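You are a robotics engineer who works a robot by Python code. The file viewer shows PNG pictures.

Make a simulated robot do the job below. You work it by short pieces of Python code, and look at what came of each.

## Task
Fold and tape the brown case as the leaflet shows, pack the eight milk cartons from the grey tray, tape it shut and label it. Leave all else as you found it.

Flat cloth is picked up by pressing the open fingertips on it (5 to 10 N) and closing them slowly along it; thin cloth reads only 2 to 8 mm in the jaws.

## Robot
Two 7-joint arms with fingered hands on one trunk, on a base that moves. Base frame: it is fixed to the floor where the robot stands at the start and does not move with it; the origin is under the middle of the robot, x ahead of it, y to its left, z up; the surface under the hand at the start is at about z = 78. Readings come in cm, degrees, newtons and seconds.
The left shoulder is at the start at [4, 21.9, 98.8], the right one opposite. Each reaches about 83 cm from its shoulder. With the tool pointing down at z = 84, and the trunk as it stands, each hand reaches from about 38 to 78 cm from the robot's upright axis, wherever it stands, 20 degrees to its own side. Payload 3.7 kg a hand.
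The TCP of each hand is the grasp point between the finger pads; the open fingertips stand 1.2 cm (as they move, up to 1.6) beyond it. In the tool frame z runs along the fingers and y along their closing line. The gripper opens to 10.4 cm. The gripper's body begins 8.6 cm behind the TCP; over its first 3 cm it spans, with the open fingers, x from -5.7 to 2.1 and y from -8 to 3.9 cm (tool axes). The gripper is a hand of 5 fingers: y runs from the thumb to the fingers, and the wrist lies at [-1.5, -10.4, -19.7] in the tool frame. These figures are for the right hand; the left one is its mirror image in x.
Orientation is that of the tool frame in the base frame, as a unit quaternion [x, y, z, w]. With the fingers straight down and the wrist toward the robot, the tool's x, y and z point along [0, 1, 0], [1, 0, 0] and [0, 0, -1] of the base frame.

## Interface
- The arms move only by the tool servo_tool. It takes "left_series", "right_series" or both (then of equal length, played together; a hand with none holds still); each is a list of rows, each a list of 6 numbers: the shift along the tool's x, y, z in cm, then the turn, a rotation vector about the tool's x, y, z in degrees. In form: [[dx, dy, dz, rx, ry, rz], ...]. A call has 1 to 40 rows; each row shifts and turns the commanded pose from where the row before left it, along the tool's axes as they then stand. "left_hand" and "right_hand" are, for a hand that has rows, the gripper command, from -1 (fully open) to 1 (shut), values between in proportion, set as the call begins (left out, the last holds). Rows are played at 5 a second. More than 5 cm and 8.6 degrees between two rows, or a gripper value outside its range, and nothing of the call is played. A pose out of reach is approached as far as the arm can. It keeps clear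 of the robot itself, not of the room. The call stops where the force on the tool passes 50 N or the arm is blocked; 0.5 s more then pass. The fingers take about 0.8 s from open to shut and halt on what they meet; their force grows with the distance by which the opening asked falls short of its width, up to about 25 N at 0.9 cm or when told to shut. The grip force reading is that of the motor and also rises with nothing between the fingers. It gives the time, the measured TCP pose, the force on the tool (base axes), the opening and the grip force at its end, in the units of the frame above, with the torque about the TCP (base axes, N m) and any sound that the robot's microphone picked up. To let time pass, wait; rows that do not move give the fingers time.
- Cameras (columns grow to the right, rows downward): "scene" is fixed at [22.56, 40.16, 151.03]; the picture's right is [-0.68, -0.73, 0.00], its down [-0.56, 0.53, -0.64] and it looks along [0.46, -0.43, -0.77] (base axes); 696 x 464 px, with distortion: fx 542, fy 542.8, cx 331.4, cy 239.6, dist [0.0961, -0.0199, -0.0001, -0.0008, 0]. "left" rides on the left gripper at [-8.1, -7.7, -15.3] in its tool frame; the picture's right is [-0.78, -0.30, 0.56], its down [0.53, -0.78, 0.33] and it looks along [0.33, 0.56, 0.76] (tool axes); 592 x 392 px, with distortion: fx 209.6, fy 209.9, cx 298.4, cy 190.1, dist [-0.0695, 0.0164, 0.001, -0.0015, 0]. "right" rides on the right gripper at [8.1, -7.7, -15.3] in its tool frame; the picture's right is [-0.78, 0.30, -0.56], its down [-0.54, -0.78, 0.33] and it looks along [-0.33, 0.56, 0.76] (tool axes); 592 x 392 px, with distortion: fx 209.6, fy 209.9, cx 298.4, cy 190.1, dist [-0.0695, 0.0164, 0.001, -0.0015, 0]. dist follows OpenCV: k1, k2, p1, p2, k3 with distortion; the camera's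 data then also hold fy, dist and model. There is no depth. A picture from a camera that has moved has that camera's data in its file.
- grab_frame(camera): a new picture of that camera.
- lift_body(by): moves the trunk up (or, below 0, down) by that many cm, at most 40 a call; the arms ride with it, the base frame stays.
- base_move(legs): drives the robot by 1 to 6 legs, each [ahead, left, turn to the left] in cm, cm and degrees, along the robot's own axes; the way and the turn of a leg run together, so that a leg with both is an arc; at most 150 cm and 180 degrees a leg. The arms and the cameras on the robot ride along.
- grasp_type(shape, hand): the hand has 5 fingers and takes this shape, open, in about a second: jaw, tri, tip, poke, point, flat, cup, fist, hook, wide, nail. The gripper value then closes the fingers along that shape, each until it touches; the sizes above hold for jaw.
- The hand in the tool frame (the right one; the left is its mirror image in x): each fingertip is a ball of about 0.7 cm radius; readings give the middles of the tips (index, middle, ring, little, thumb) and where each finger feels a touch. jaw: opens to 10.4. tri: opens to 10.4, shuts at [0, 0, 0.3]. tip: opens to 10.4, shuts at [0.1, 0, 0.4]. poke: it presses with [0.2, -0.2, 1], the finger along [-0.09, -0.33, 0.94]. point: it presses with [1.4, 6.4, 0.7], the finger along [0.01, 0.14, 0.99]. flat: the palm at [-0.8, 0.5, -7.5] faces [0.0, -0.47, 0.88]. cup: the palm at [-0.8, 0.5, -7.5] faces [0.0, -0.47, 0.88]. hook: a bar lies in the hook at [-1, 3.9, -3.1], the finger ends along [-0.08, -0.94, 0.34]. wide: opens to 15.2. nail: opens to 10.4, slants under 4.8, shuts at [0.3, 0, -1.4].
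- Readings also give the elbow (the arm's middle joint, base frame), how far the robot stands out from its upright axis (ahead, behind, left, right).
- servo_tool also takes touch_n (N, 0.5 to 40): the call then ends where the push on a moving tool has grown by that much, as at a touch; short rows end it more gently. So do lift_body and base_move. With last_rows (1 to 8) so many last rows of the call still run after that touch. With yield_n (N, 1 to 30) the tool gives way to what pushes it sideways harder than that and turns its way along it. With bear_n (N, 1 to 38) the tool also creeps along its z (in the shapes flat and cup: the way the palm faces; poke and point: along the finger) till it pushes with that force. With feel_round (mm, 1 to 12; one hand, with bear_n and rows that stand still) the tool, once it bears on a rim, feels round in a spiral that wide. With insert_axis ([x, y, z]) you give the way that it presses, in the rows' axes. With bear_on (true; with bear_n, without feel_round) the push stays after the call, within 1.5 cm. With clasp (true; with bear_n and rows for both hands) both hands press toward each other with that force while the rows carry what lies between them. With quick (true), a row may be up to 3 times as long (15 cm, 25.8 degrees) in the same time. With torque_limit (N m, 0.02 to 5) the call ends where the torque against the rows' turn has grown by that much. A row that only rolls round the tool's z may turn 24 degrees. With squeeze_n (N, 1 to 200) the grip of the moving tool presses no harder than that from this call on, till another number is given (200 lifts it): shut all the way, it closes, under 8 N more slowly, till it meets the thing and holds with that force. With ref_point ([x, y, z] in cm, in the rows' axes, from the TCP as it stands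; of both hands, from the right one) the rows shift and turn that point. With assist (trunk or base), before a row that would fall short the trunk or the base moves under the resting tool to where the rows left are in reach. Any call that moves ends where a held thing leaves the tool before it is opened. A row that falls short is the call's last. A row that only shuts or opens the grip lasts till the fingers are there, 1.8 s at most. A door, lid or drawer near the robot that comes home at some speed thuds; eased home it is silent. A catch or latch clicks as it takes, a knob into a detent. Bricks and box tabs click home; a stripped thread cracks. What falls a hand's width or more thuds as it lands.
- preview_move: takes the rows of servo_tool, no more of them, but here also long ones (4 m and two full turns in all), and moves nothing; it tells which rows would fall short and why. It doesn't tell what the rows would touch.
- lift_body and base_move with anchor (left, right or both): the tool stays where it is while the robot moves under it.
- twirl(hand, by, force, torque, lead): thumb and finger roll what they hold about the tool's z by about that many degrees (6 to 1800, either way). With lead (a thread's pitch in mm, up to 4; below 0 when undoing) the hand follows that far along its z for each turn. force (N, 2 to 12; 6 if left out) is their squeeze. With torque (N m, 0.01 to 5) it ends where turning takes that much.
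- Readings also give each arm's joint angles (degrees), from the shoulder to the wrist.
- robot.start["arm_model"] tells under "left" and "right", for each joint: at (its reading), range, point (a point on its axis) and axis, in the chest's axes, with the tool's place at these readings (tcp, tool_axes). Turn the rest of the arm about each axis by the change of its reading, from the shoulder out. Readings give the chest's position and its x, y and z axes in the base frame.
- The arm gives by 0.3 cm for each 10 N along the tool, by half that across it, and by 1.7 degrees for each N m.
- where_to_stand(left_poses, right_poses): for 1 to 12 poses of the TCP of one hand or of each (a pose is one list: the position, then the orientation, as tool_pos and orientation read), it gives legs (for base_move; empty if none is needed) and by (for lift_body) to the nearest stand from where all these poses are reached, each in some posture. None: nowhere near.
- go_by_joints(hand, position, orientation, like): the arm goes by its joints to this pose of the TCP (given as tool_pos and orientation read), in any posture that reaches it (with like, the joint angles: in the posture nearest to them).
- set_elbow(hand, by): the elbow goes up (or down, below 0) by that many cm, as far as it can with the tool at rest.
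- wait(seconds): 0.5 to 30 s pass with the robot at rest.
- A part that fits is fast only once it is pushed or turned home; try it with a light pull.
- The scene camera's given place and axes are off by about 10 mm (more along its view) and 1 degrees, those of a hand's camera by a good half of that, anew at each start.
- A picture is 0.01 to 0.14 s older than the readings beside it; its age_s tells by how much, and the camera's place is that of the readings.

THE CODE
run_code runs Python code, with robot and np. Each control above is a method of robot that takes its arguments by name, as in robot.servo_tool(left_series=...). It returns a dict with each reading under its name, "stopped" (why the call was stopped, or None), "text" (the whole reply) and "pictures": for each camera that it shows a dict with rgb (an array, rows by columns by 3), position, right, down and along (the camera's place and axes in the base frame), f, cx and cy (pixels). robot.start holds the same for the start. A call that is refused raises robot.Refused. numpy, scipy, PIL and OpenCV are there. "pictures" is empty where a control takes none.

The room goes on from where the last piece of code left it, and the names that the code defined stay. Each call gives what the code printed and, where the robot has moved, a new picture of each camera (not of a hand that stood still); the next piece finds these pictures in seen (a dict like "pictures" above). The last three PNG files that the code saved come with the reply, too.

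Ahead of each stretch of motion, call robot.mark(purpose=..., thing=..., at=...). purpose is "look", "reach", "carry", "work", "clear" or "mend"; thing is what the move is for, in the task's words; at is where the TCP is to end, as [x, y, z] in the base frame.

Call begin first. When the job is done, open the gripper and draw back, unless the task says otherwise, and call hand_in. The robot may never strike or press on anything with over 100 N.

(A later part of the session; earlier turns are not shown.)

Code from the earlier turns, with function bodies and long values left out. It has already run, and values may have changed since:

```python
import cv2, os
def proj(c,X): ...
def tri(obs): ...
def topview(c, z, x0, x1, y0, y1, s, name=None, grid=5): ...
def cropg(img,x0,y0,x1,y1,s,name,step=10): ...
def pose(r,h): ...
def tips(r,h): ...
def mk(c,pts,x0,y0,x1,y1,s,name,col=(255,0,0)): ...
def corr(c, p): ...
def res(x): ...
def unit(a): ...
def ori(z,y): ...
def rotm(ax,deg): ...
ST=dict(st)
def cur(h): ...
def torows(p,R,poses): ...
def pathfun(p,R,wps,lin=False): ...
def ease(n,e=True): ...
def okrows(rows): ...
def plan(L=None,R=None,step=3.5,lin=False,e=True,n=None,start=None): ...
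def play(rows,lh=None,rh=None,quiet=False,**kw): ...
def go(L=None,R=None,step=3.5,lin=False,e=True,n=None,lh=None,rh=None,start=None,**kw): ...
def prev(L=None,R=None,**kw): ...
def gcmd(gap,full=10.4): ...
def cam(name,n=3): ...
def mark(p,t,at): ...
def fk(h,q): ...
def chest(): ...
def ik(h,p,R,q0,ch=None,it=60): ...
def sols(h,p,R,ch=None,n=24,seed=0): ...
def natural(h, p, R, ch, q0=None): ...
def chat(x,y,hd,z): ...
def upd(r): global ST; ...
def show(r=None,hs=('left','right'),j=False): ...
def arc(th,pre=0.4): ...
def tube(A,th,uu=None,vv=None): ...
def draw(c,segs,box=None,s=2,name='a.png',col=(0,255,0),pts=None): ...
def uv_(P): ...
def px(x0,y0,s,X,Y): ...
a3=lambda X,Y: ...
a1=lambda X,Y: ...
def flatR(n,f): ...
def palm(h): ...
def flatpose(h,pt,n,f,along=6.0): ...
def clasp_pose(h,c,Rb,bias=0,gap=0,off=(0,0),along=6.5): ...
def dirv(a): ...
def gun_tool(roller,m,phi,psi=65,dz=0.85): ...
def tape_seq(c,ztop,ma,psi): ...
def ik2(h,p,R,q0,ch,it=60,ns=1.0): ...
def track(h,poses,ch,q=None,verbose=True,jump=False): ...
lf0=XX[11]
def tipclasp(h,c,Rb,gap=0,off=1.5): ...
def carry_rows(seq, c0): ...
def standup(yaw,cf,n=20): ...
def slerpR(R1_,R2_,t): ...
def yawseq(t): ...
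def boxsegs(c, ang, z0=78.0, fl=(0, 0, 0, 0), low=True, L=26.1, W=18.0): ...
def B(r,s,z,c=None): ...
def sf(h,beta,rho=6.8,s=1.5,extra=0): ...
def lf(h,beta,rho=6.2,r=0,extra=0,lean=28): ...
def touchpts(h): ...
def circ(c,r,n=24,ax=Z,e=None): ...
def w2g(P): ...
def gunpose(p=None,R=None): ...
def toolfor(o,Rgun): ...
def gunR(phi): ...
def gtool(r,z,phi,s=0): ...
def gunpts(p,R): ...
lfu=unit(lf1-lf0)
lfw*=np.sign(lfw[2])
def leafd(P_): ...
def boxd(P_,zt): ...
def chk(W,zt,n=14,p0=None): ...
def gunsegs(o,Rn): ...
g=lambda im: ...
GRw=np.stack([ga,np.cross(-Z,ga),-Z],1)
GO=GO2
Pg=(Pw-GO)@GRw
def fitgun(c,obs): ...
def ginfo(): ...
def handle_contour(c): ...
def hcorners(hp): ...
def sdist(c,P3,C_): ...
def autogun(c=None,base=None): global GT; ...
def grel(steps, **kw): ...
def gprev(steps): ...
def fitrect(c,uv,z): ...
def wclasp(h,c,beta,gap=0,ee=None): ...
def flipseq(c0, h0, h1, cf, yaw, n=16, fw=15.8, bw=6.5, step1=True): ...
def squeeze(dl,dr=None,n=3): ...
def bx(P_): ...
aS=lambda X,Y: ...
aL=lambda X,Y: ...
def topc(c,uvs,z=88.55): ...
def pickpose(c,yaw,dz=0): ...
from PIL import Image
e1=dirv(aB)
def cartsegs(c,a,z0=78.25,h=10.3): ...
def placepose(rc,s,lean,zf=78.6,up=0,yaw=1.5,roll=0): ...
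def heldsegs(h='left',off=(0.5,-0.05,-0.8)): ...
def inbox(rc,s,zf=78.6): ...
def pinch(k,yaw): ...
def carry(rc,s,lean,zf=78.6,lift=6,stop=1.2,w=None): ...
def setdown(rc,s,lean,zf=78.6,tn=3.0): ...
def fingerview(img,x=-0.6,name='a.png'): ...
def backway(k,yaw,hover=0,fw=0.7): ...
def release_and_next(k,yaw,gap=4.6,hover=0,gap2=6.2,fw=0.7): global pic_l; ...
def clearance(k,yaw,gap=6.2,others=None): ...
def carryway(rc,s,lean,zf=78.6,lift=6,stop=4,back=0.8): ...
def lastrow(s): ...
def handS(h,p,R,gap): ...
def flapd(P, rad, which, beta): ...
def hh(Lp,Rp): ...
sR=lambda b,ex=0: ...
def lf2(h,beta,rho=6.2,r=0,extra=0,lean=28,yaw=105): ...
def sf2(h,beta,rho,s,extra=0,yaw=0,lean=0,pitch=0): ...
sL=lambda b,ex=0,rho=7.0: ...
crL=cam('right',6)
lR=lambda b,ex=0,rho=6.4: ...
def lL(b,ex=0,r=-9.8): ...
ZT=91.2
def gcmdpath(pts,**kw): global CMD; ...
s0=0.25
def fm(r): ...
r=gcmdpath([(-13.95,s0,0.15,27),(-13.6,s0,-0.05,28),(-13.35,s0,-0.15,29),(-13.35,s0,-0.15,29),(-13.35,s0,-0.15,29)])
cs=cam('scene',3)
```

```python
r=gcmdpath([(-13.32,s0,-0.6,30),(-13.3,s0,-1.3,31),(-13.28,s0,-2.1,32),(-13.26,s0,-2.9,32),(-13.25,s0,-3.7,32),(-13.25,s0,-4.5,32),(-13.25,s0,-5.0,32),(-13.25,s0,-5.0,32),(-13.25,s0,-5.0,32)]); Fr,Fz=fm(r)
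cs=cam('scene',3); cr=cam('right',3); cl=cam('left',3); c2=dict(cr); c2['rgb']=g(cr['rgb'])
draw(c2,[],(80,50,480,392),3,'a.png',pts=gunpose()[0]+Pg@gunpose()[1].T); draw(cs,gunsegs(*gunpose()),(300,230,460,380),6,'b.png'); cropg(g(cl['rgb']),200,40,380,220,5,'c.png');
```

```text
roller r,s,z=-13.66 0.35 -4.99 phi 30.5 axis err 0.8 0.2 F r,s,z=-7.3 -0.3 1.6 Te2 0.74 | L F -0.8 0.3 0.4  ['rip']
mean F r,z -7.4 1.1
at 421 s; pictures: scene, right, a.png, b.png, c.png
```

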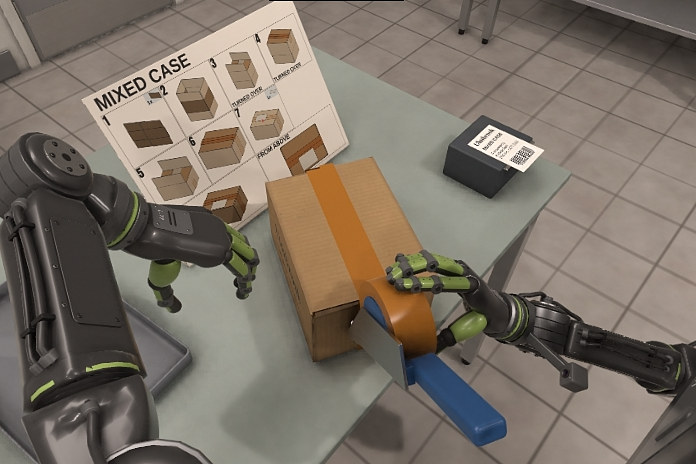

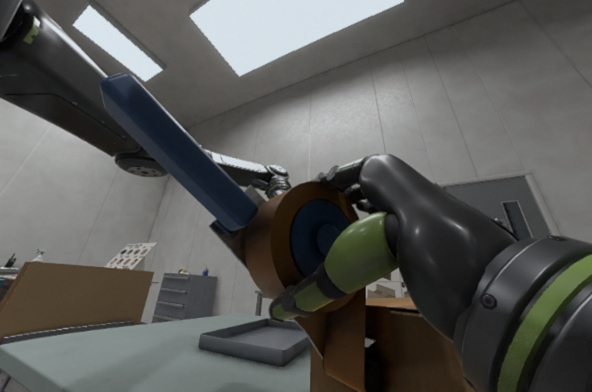

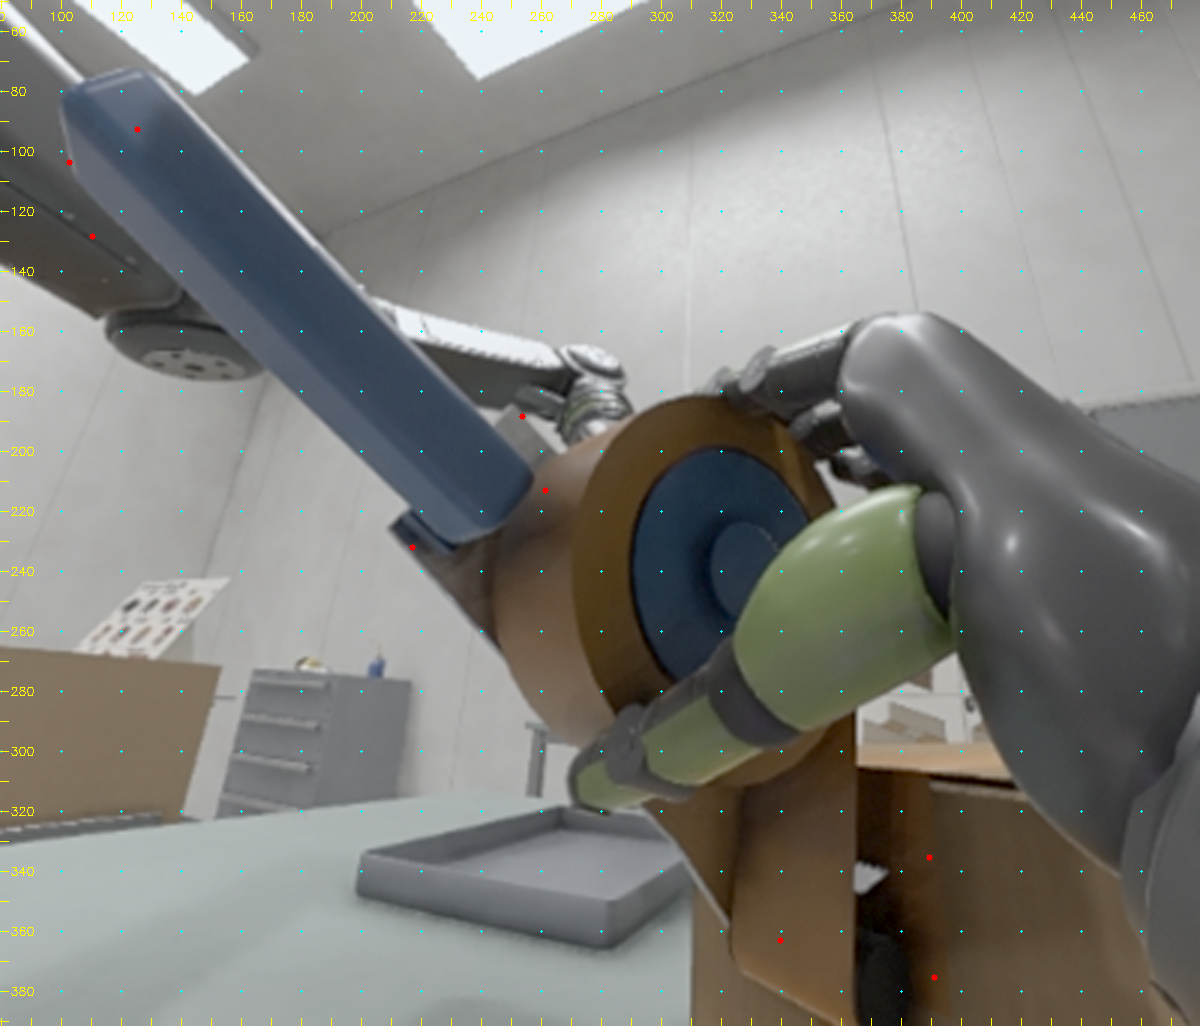

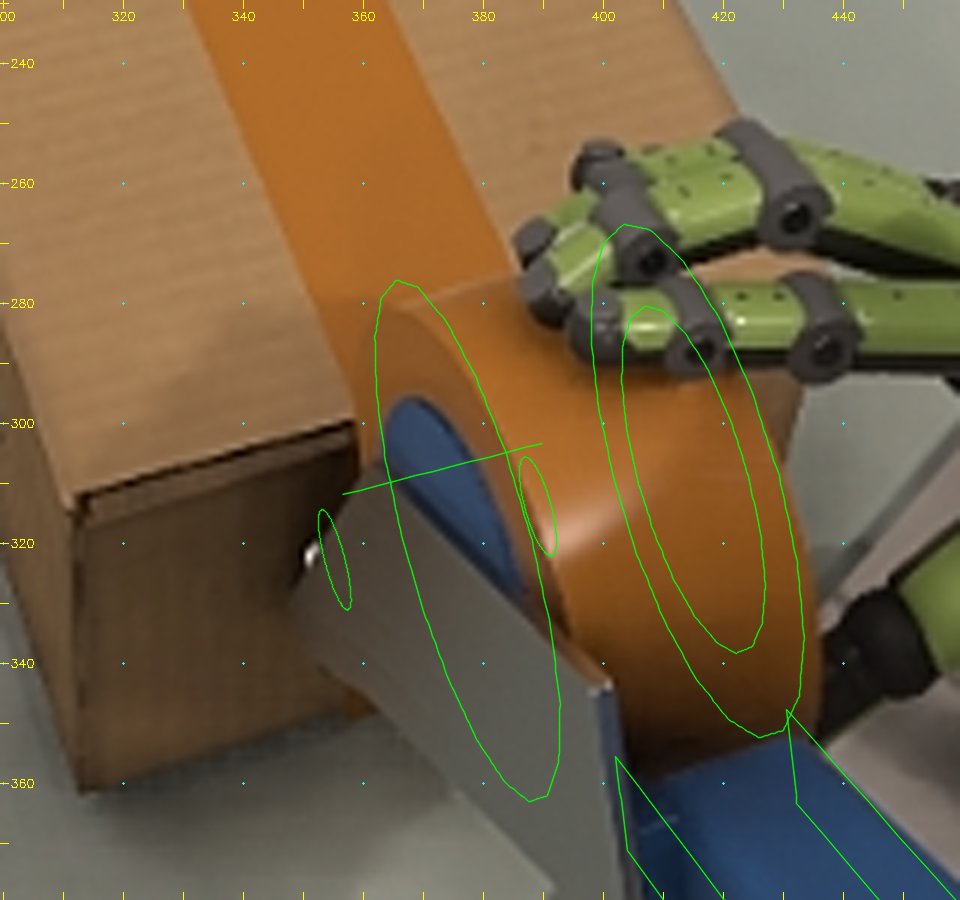

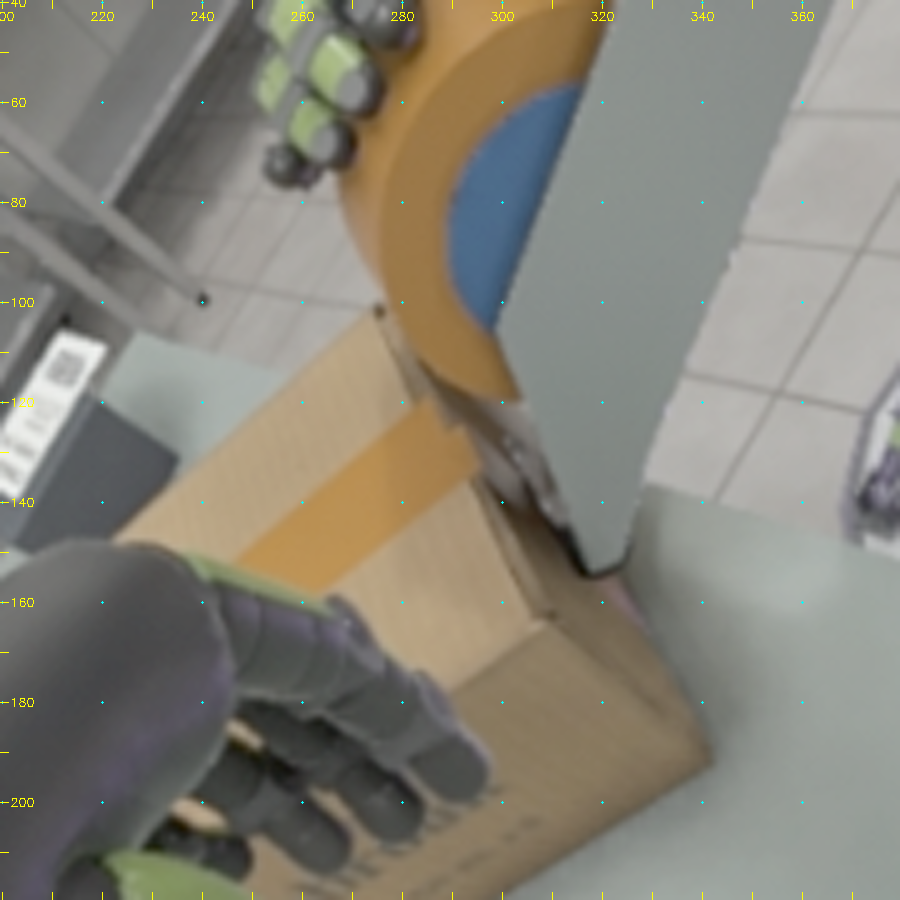

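```python
mark('work','cut the tape',gtool(-14.3,ZT-6,10)[0])
for seq_ in([29,25,22],[20,18.5],[17,15.5],[14,12.5],[11,9.5]):
    r=gcmdpath([(-13.3,s0,-5.0,ph) for ph in seq_])
    if 'snap' in str(r.get('heard')): break
cs=cam('scene',3); cr=cam('right',3); c2=dict(cr); c2['rgb']=g(cr['rgb'])
draw(c2,[],(80,50,480,392),3,'a.png',pts=gunpose()[0]+Pg@gunpose()[1].T);
```

```text
roller r,s,z=-13.74 0.44 -5.01 phi 20.4 axis err 0.7 -0.0 F r,s,z=-7.6 -1.0 -0.3 Te2 0.88 | L F -0.0 0.5 0.1  []
roller r,s,z=-13.83 0.32 -4.92 phi 16.8 axis err 1.2 -0.2 F r,s,z=-5.1 -0.1 1.7 Te2 0.74 | L F -0.1 -0.5 -0.1  []
roller r,s,z=-13.82 0.36 -4.89 phi 14.0 axis err 1.0 -0.2 F r,s,z=-7.3 -0.5 -0.2 Te2 0.76 | L F -0.5 0.6 -0.8  ['snap']
at 424 s; pictures: scene, right, a.png
```

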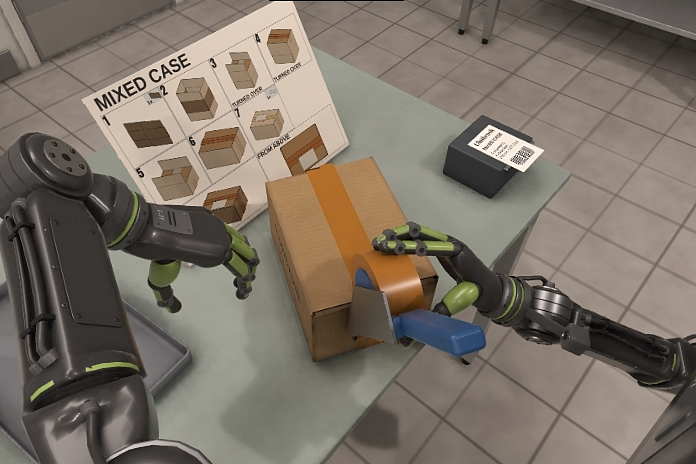

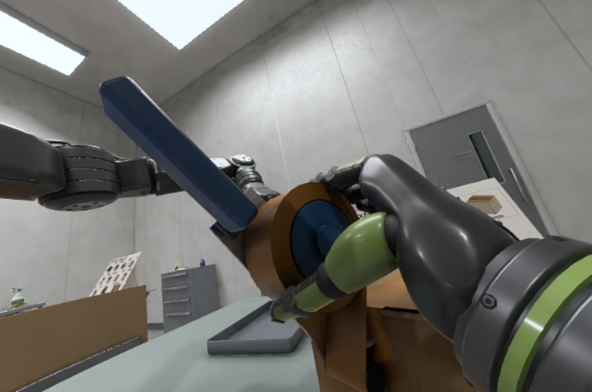

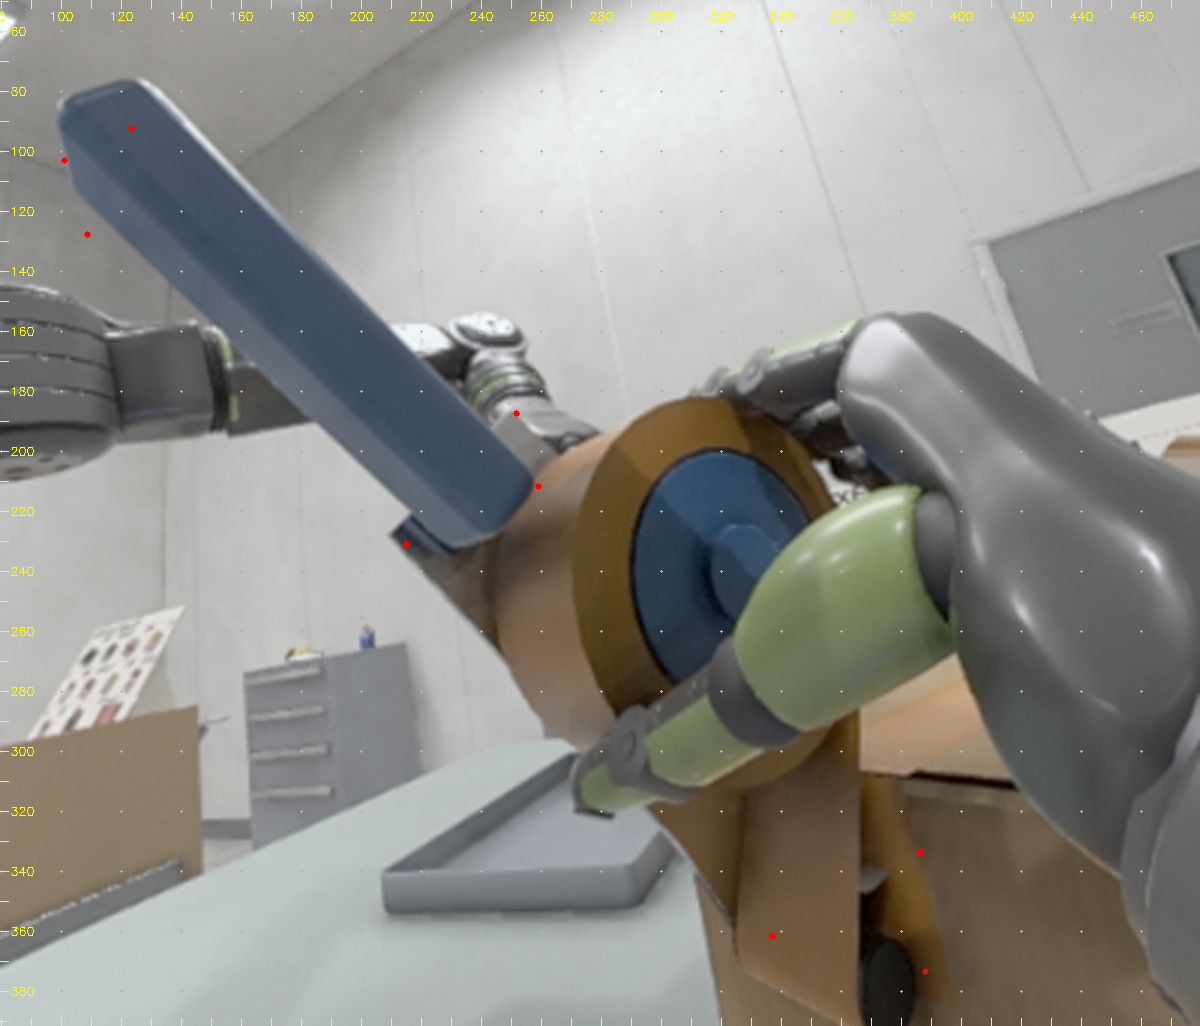

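```python
mark('clear','tape gun',gtool(-16.5,ZT+4,12)[0])
r=gcmdpath([(-14.0,s0,-5.0,15.5),(-15.0,s0,-4.8,15.5),(-16.0,s0,-4.0,15),(-16.5,s0,-2.0,14),(-16.6,s0,0.5,13),(-16.5,s0,2.8,12),(-16.3,s0,4.0,11)])
cs=cam('scene',3); cr=cam('right',3); cl=cam('left',3); c2=dict(cr); c2['rgb']=g(cr['rgb'])
draw(c2,[],(80,50,480,392),3,'a.png',pts=gunpose()[0]+Pg@gunpose()[1].T); cropg(g(cs['rgb']),250,140,470,380,4,'b.png'); cropg(g(cl['rgb']),200,40,380,220,5,'c.png');
```

```text
roller r,s,z=-16.40 0.20 4.04 phi 11.1 axis err 1.2 -0.2 F r,s,z=0.1 -0.7 1.4 Te2 -0.04 | L F 0.2 0.5 0.5  ['rip']
at 425 s; pictures: scene, right, a.png, b.png, c.png
```

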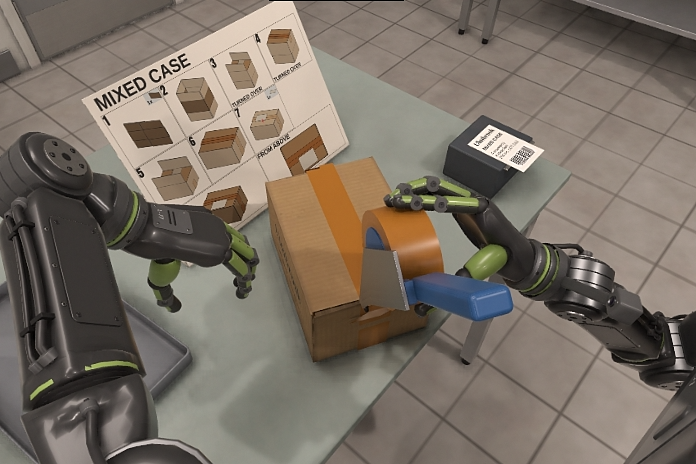

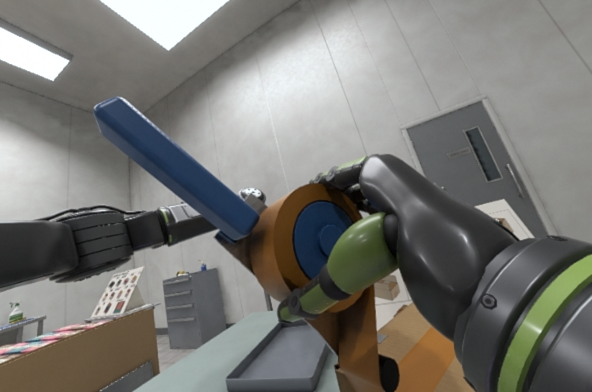

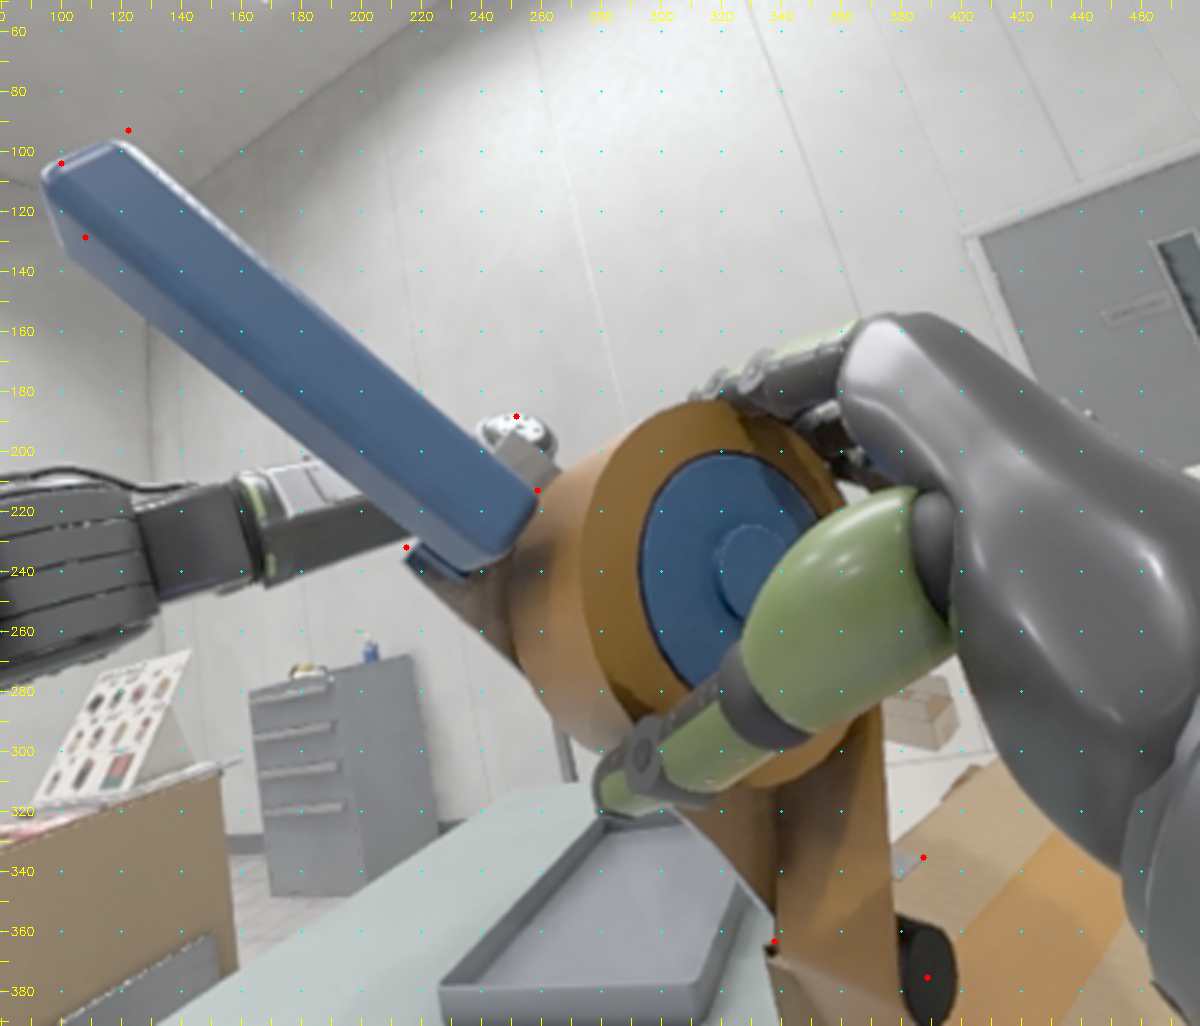

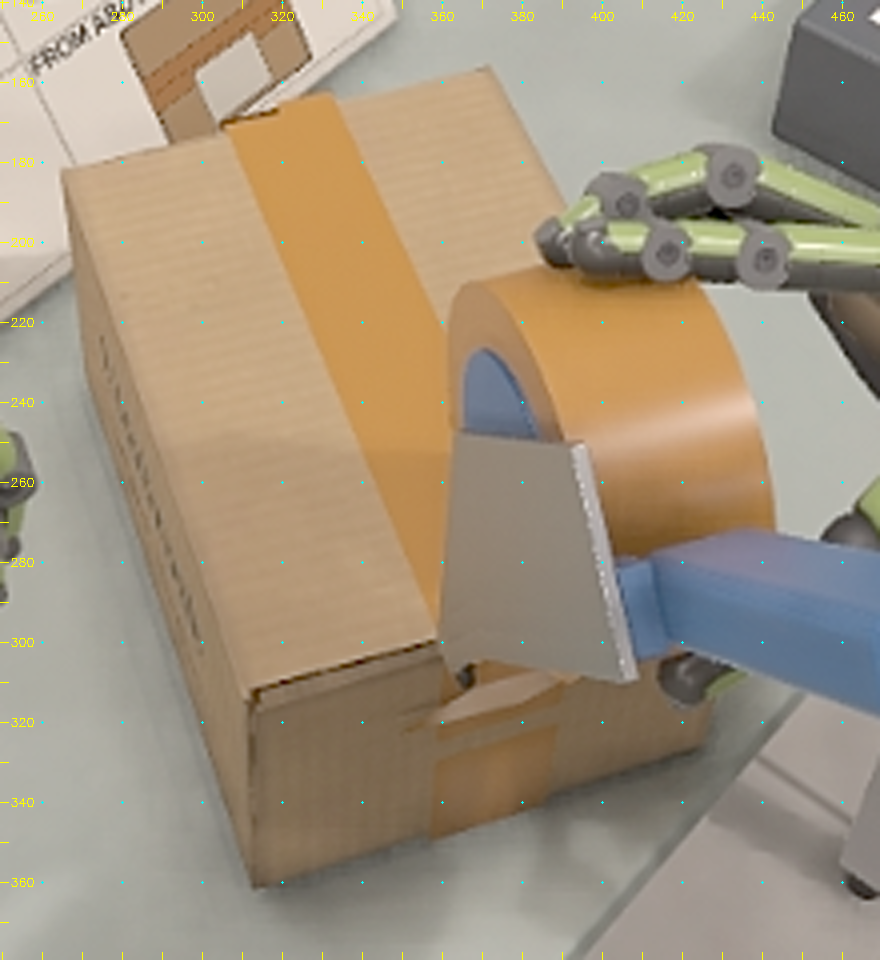

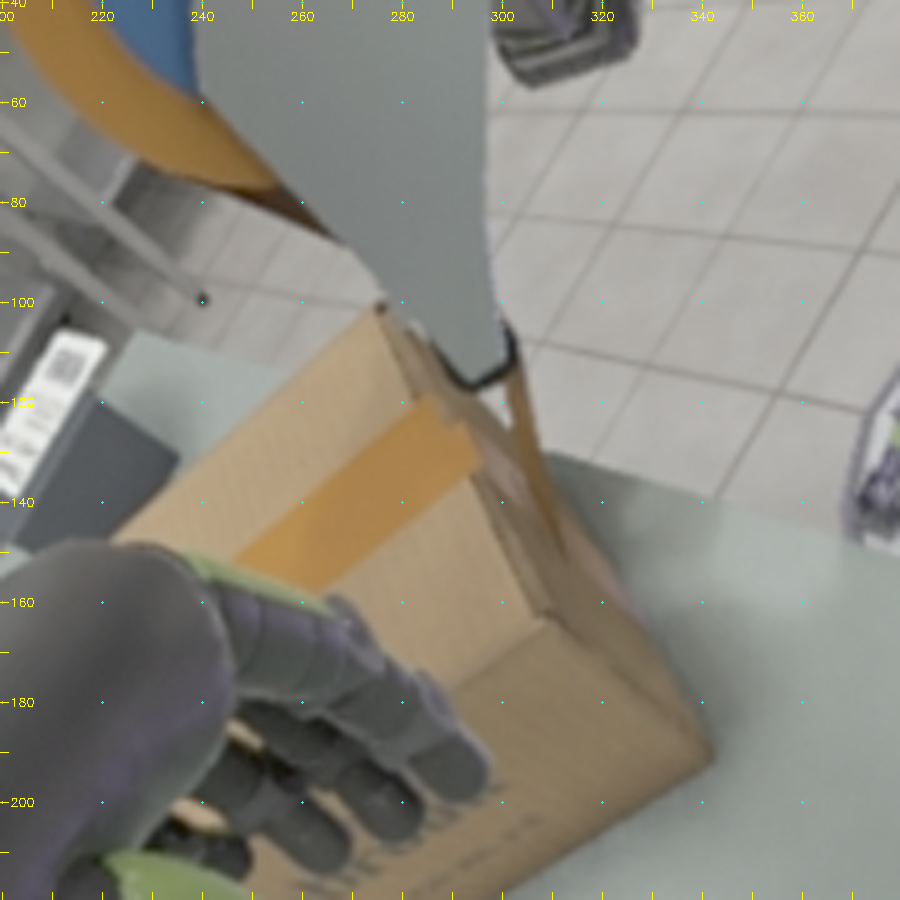

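```python
mark('carry','tape gun',toolfor(GO,GRw)[0])
r=gcmdpath([(-15.3,s0,4.3,10),(-13.6,s0,4.3,9),(-11.6,s0,4.3,7),(-9.5,s0,4.3,5),(-7.8,s0,4.3,3)])
cs=cam('scene',3); cr=cam('right',3); cl=cam('left',3); c2=dict(cr); c2['rgb']=g(cr['rgb'])
draw(c2,[],(80,50,480,392),3,'a.png',pts=gunpose()[0]+Pg@gunpose()[1].T); cropg(g(cs['rgb']),250,140,470,380,4,'b.png'); cropg(g(cl['rgb']),200,40,380,220,5,'c.png');
```

```text
roller r,s,z=-7.81 0.29 4.17 phi 2.9 axis err 1.4 -0.3 F r,s,z=-0.1 -0.5 0.9 Te2 -0.02 | L F 0.1 0.4 -0.4  ['snap']
at 427 s; pictures: scene, right, a.png, b.png, c.png
```

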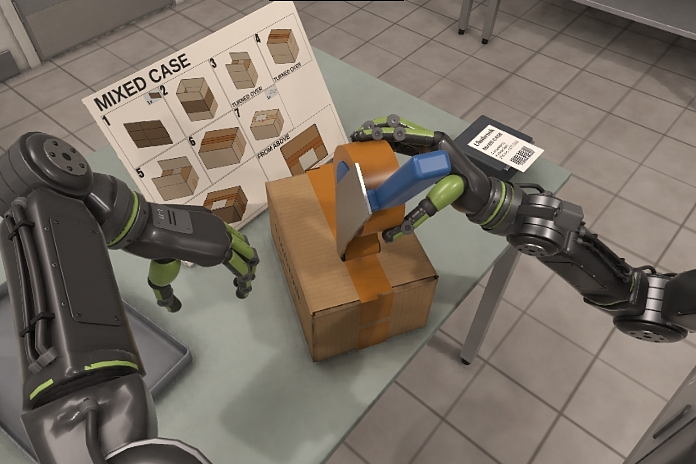

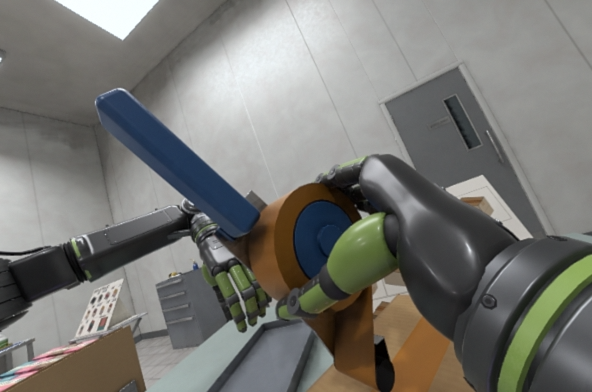

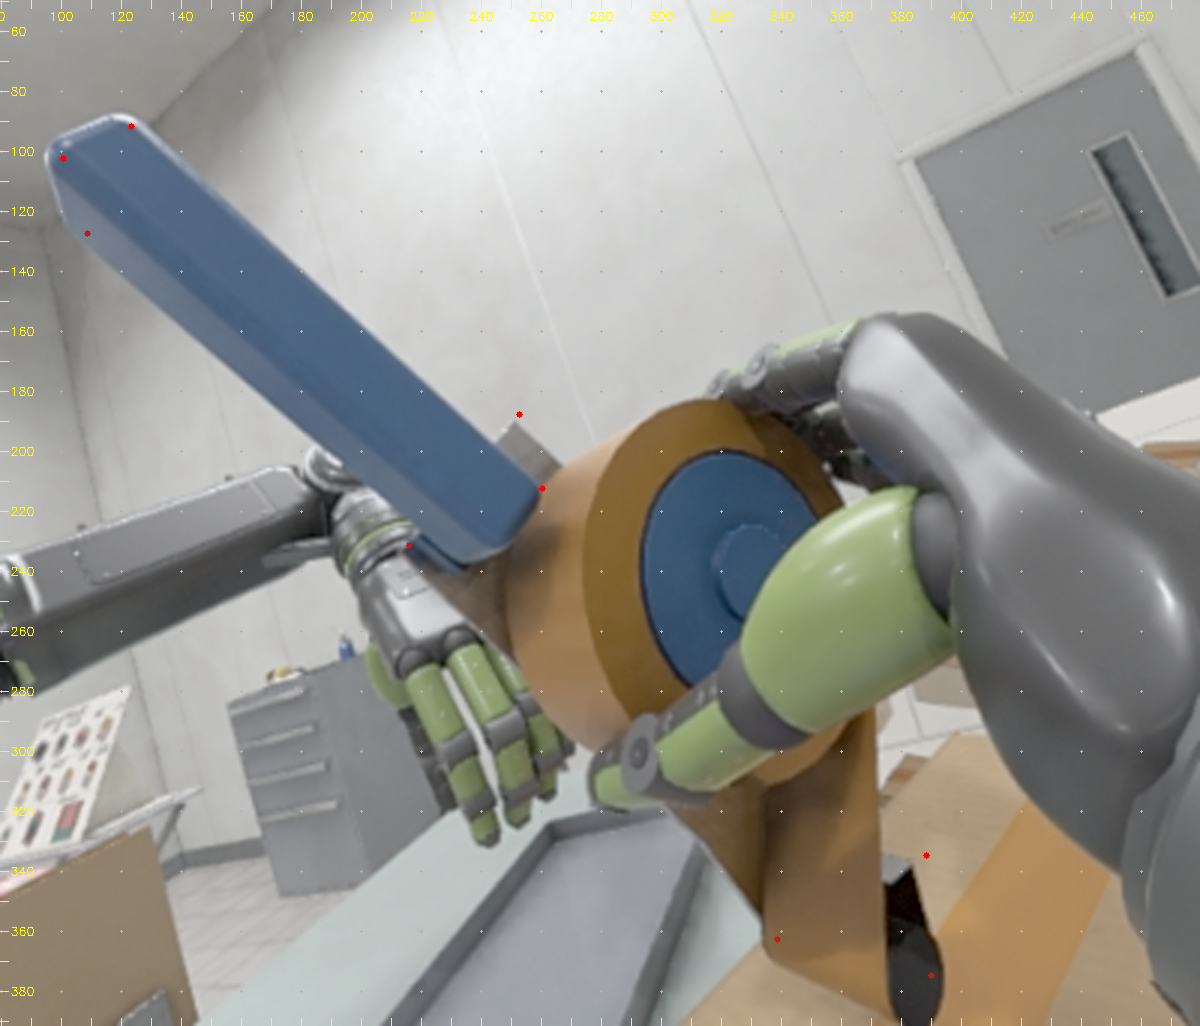

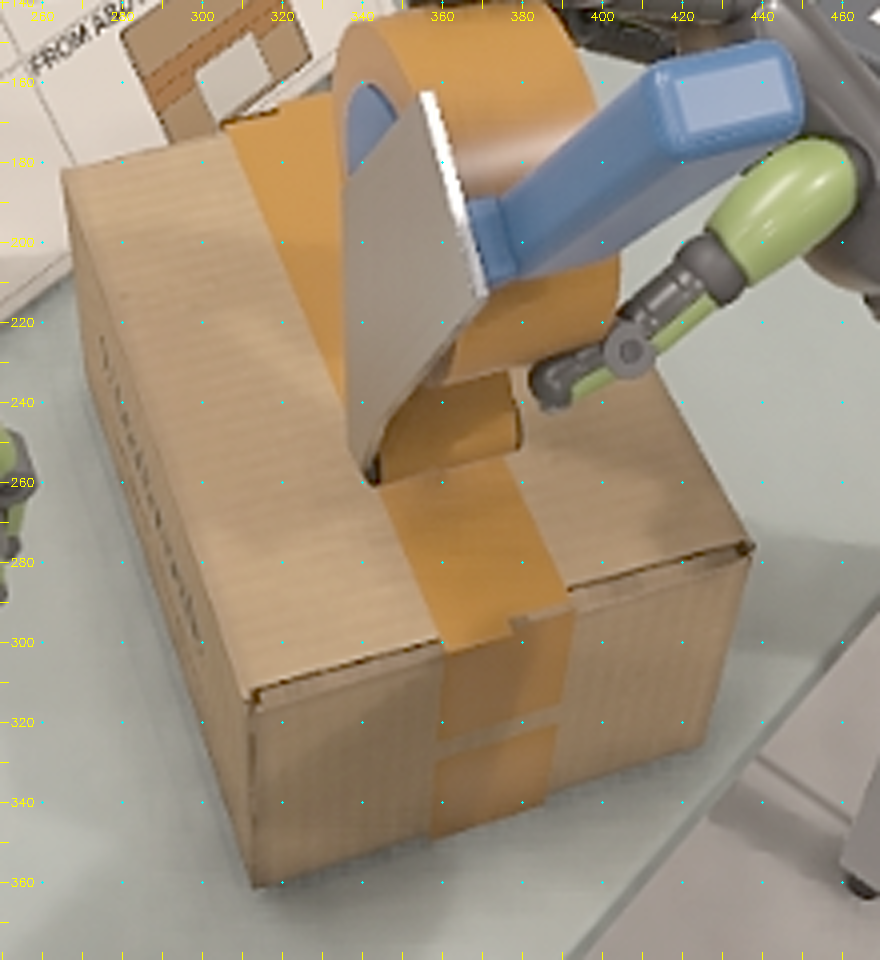

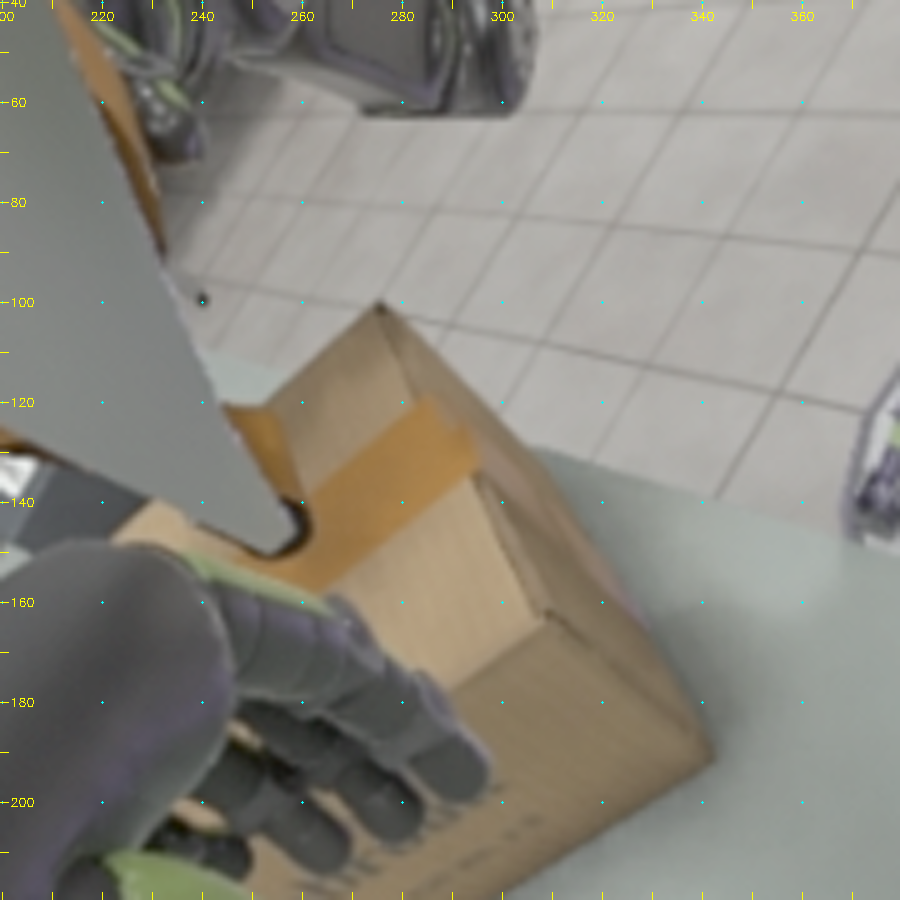

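```python
GT=fitgun(cr,{0:(95,101),1:(121,87.5),2:(103,126.5),3:(259.5,212),4:(213.5,232),5:(251,190),6:(384,338),7:(385,378),8:(334.5,364)})
home=toolfor(GO,GRw); print(home[0])
p,R=cur('right'); hv=home[0]+np.array([-12,-1,12.5])
W=[(p+np.array([9,-6,1.]),slerpR(R,home[1],0.08)),(np.array([69,-17,103.]),slerpR(R,home[1],0.45)),(np.array([72,-30,97.5]),slerpR(R,home[1],0.88)),(hv,home[1])]
chk(W,ZT,14); track('right',W,chest()); prev(R=W)
# leaflet, rectified
def leafview(c,u0,u1,w0,w1,s,name):
    U,Wv=np.meshgrid(u0+(np.arange(int((u1-u0)*s))+.5)/s,w1-(np.arange(int((w1-w0)*s))+.5)/s)
    P=lf0+U.ravel()[:,None]*lfu+Wv.ravel()[:,None]*lfw
    uv=proj(c,P).reshape(*U.shape,2).astype(np.float32); im=cv2.remap(c['rgb'],uv[...,0],uv[...,1],cv2.INTER_CUBIC); Image.fromarray(im).save(name); return im
leafview(crL,0,43,0,20,32,'a.png'); leafview(cs,0,43,0,20,32,'b.png');
cropg(cam('scene',6)['rgb'],430,100,570,210,9,'c.png');
```

```text
fit [-0.49 -0.4   1.17 -2.53  0.62 -0.89] 2.3
[ 85.15189955 -34.26377075  81.62216956]
[ 52.   7. 109.] leaf 31.3 box 4.0 10.9 minz 95.2
[ 57.   4. 109.] leaf 27.9 box 4.7 12.4 minz 95.9
[ 61.   0. 110.] leaf 25.6 box 4.8 13.6 minz 96.0
[ 64.  -3. 109.] leaf 24.4 box 4.0 13.7 minz 95.2
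[ 66.  -8. 107.] leaf 22.4 box 2.6 12.7 minz 93.8
[ 67. -12. 105.] leaf 20.8 box 3.2 11.4 minz 92.2
[ 69. -16. 104.] leaf 19.7 box 6.6 10.7 minz 91.1
[ 69. -19. 102.] leaf 18.8 box 7.5 10.9 minz 90.8
[ 70. -21. 101.] leaf 18.2 box 8.4 11.3 minz 90.9
[ 71. -24. 100.] leaf 17.1 box 9.7 11.9 minz 91.2
[ 71. -26.  99.] leaf 13.7 box 10.9 12.5 minz 91.7
[ 72. -28.  98.] leaf 10.5 box 12.8 13.6 minz 91.9
[ 72. -31.  97.] leaf 7.5 box 15.6 15.3 minz 91.8
[ 73. -35.  94.] leaf 8.1 box 19.5 18.0 minz 90.6
r [ 61.   1. 110.] [ 34.  22. -29. 117.  11. -29.  79.] 0.0 el [ 29. -30.  86.] wr [ 45. -14. 104.]
r [ 69. -17. 103.] [ 47.  37. -26. 108.  27. -67.  79.] 0.0 el [ 31. -38.  94.] wr [ 49. -23. 111.]
r [ 72. -30.  98.] [ 75.  32. -47.  70.  29. -99.  75.] 0.0 el [ 37. -35. 104.] wr [ 62. -25. 117.]
r [ 73. -35.  94.] [ 82.  26. -56.  45.  29. -96.  69.] 0.0 el [ 40. -32. 107.] wr [ 68. -27. 114.]
every row is in reach
right fingertips at the last pose, as now bent (base frame): [[76.2, -39.3, 93.5], [74.8, -40.3, 93.4], [73.2, -40.8, 93.9], [72.0, -41.6, 95.6], [70.4, -29.3, 94.6]]
at 427 s; pictures: scene, a.png, b.png, c.png
```

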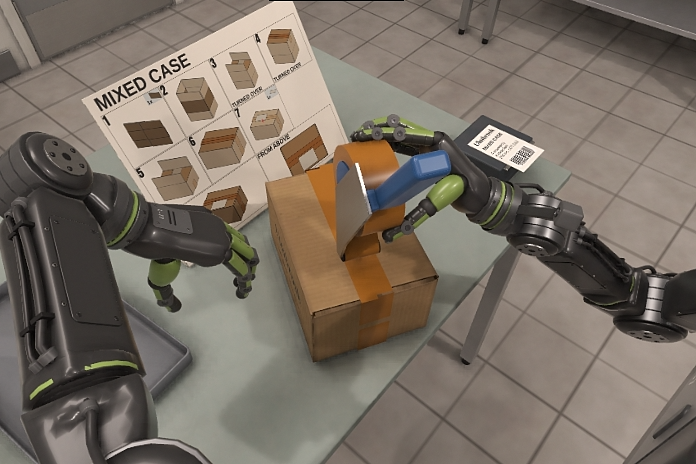

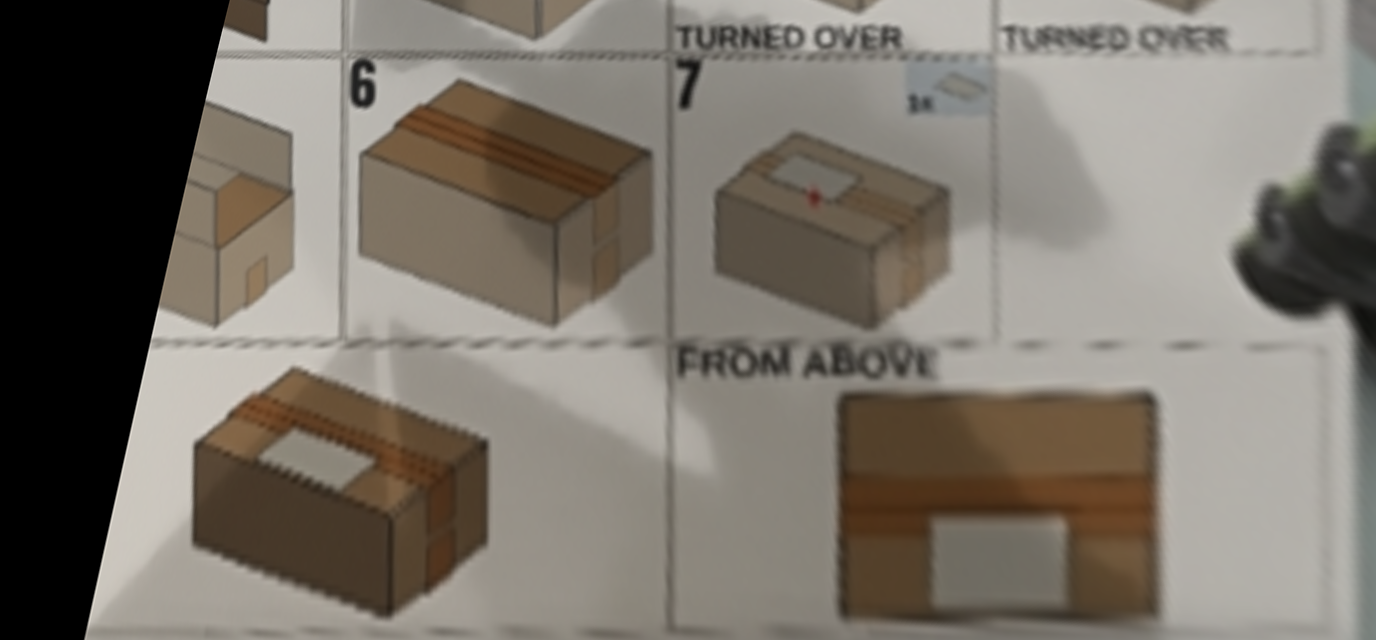

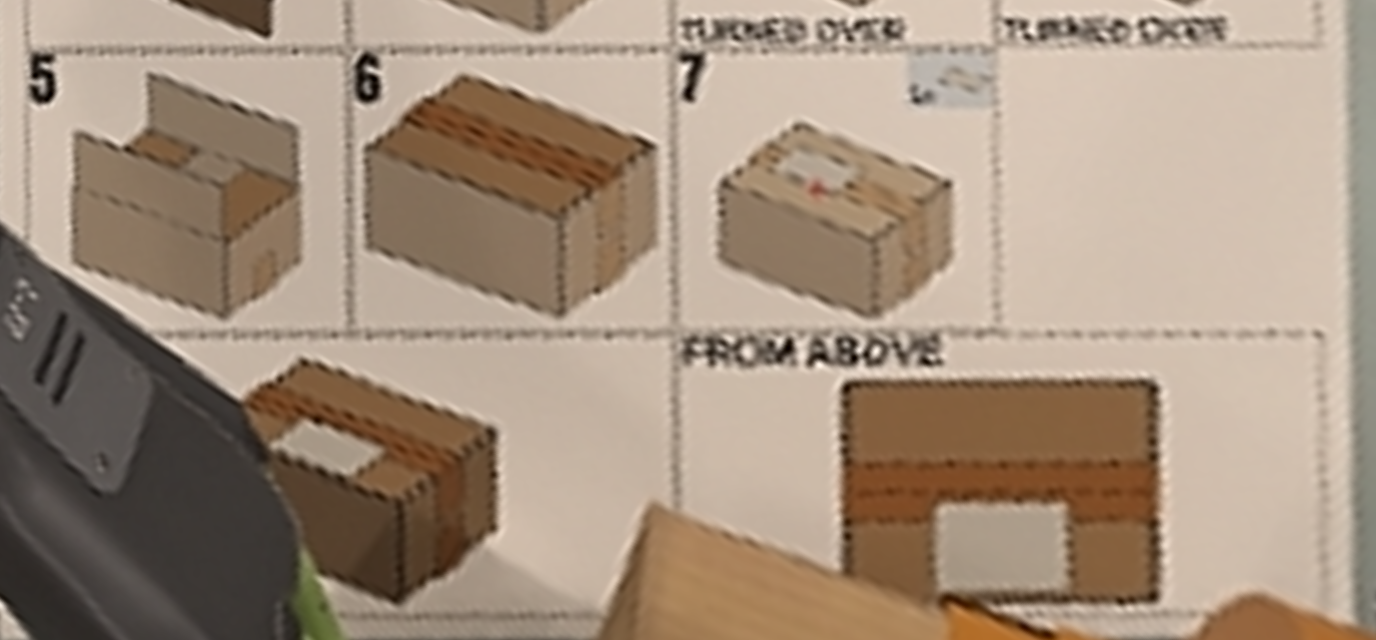

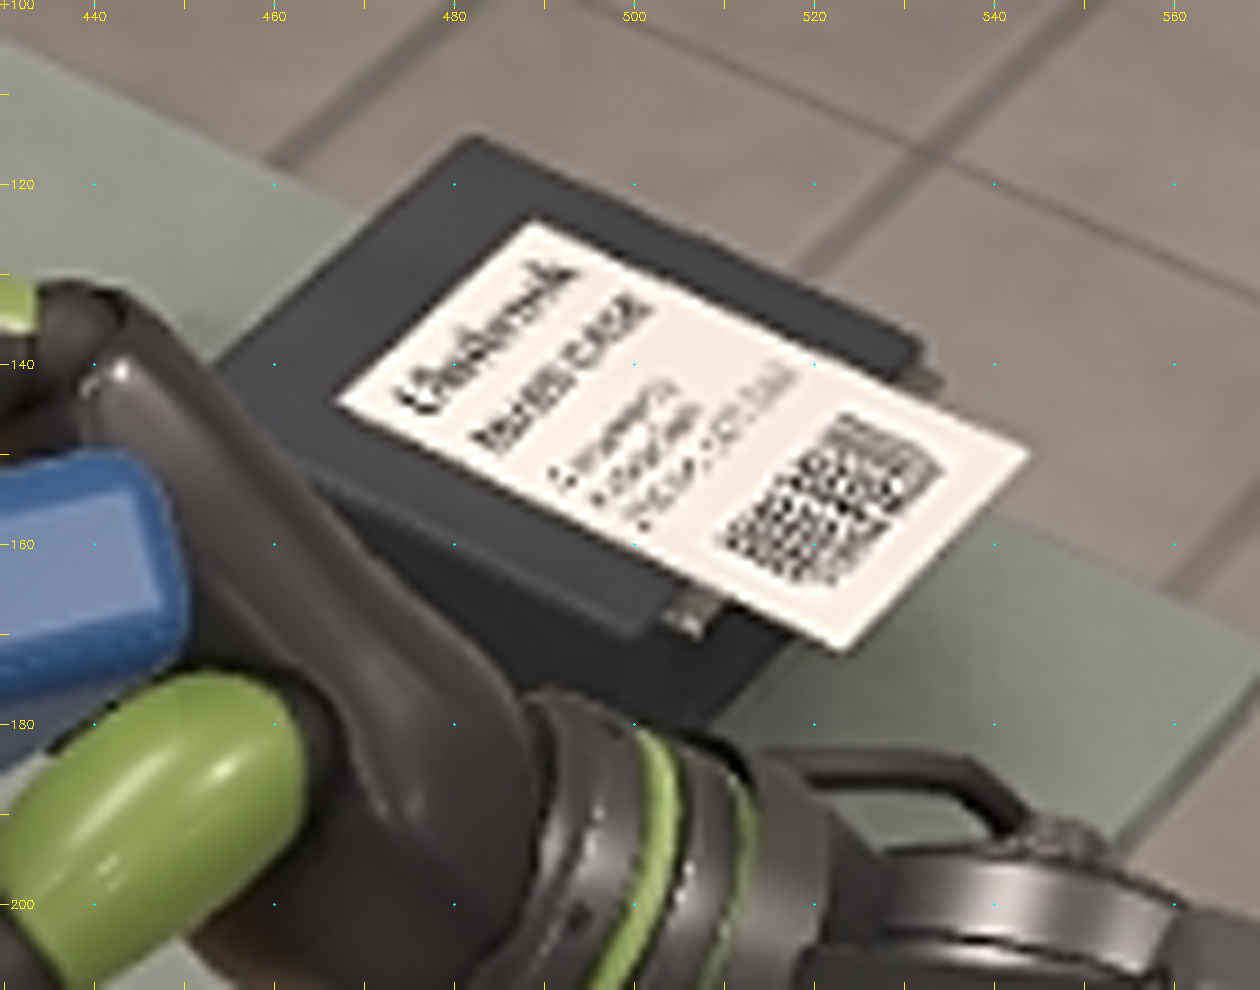

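```python
W=[(p+np.array([9,-6,1.8]),slerpR(R,home[1],0.08)),(np.array([69,-18,104.5]),slerpR(R,home[1],0.45)),(np.array([72,-30.5,97.5]),slerpR(R,home[1],0.88)),(hv,home[1])]
mark('carry','tape gun',home[0])
r=go(R=W,step=3.2); 
if not r['stopped']:
    r=upd(robot.base_move(legs=[[11.8,-0.5,0]])); show(r,j=True); print(ST['robot x, y, heading'])
cr=cam('right',4); cs=cam('scene',4)
draw(cr,[],(80,50,480,392),3,'a.png',pts=gunpose()[0]+Pg@gunpose()[1].T); cropg(cs['rgb'],250,20,580,380,3,'b.png');
```

```text
t=432.7 stop=
 r p=[73.42, -35.11, 94.2] F=[0.4, 0.1, -4.4] T=[-0.05, 0.0, -0.05] gap=10.45 g=24.8 touch=[[0.59, 4.36, -1.71], [-1.03, 4.91, 0.53], [-2.56, 4.63, 0.14], None, [0.04, -5.57, -1.41]]
t=434.7 stop=
 l p=[69.95, 26.69, 99.24] F=[-0.3, -0.6, 0.2] T=[-0.02, -0.04, -0.02] gap=6.22 g=0.0 q=[99.3, 39.8, -89.3, 58.4, 130.0, -101.3, -89.2] el=[47.38, 43.21, 114.49]
 r p=[85.06, -35.45, 94.16] F=[-0.5, 0.1, -4.2] T=[-0.06, -0.01, 0.06] gap=10.45 g=24.8 touch=[[0.57, 4.42, -1.8], [-0.99, 4.92, 0.47], [-2.52, 4.61, 0.09], None, [0.06, -5.63, -1.35]] q=[79.7, 24.6, -47.0, 45.8, 21.2, -97.4, 65.9] el=[51.55, -31.47, 106.03]
[18.19, 1.78, 0.2]
at 435 s; pictures: scene, right, left, a.png, b.png
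```

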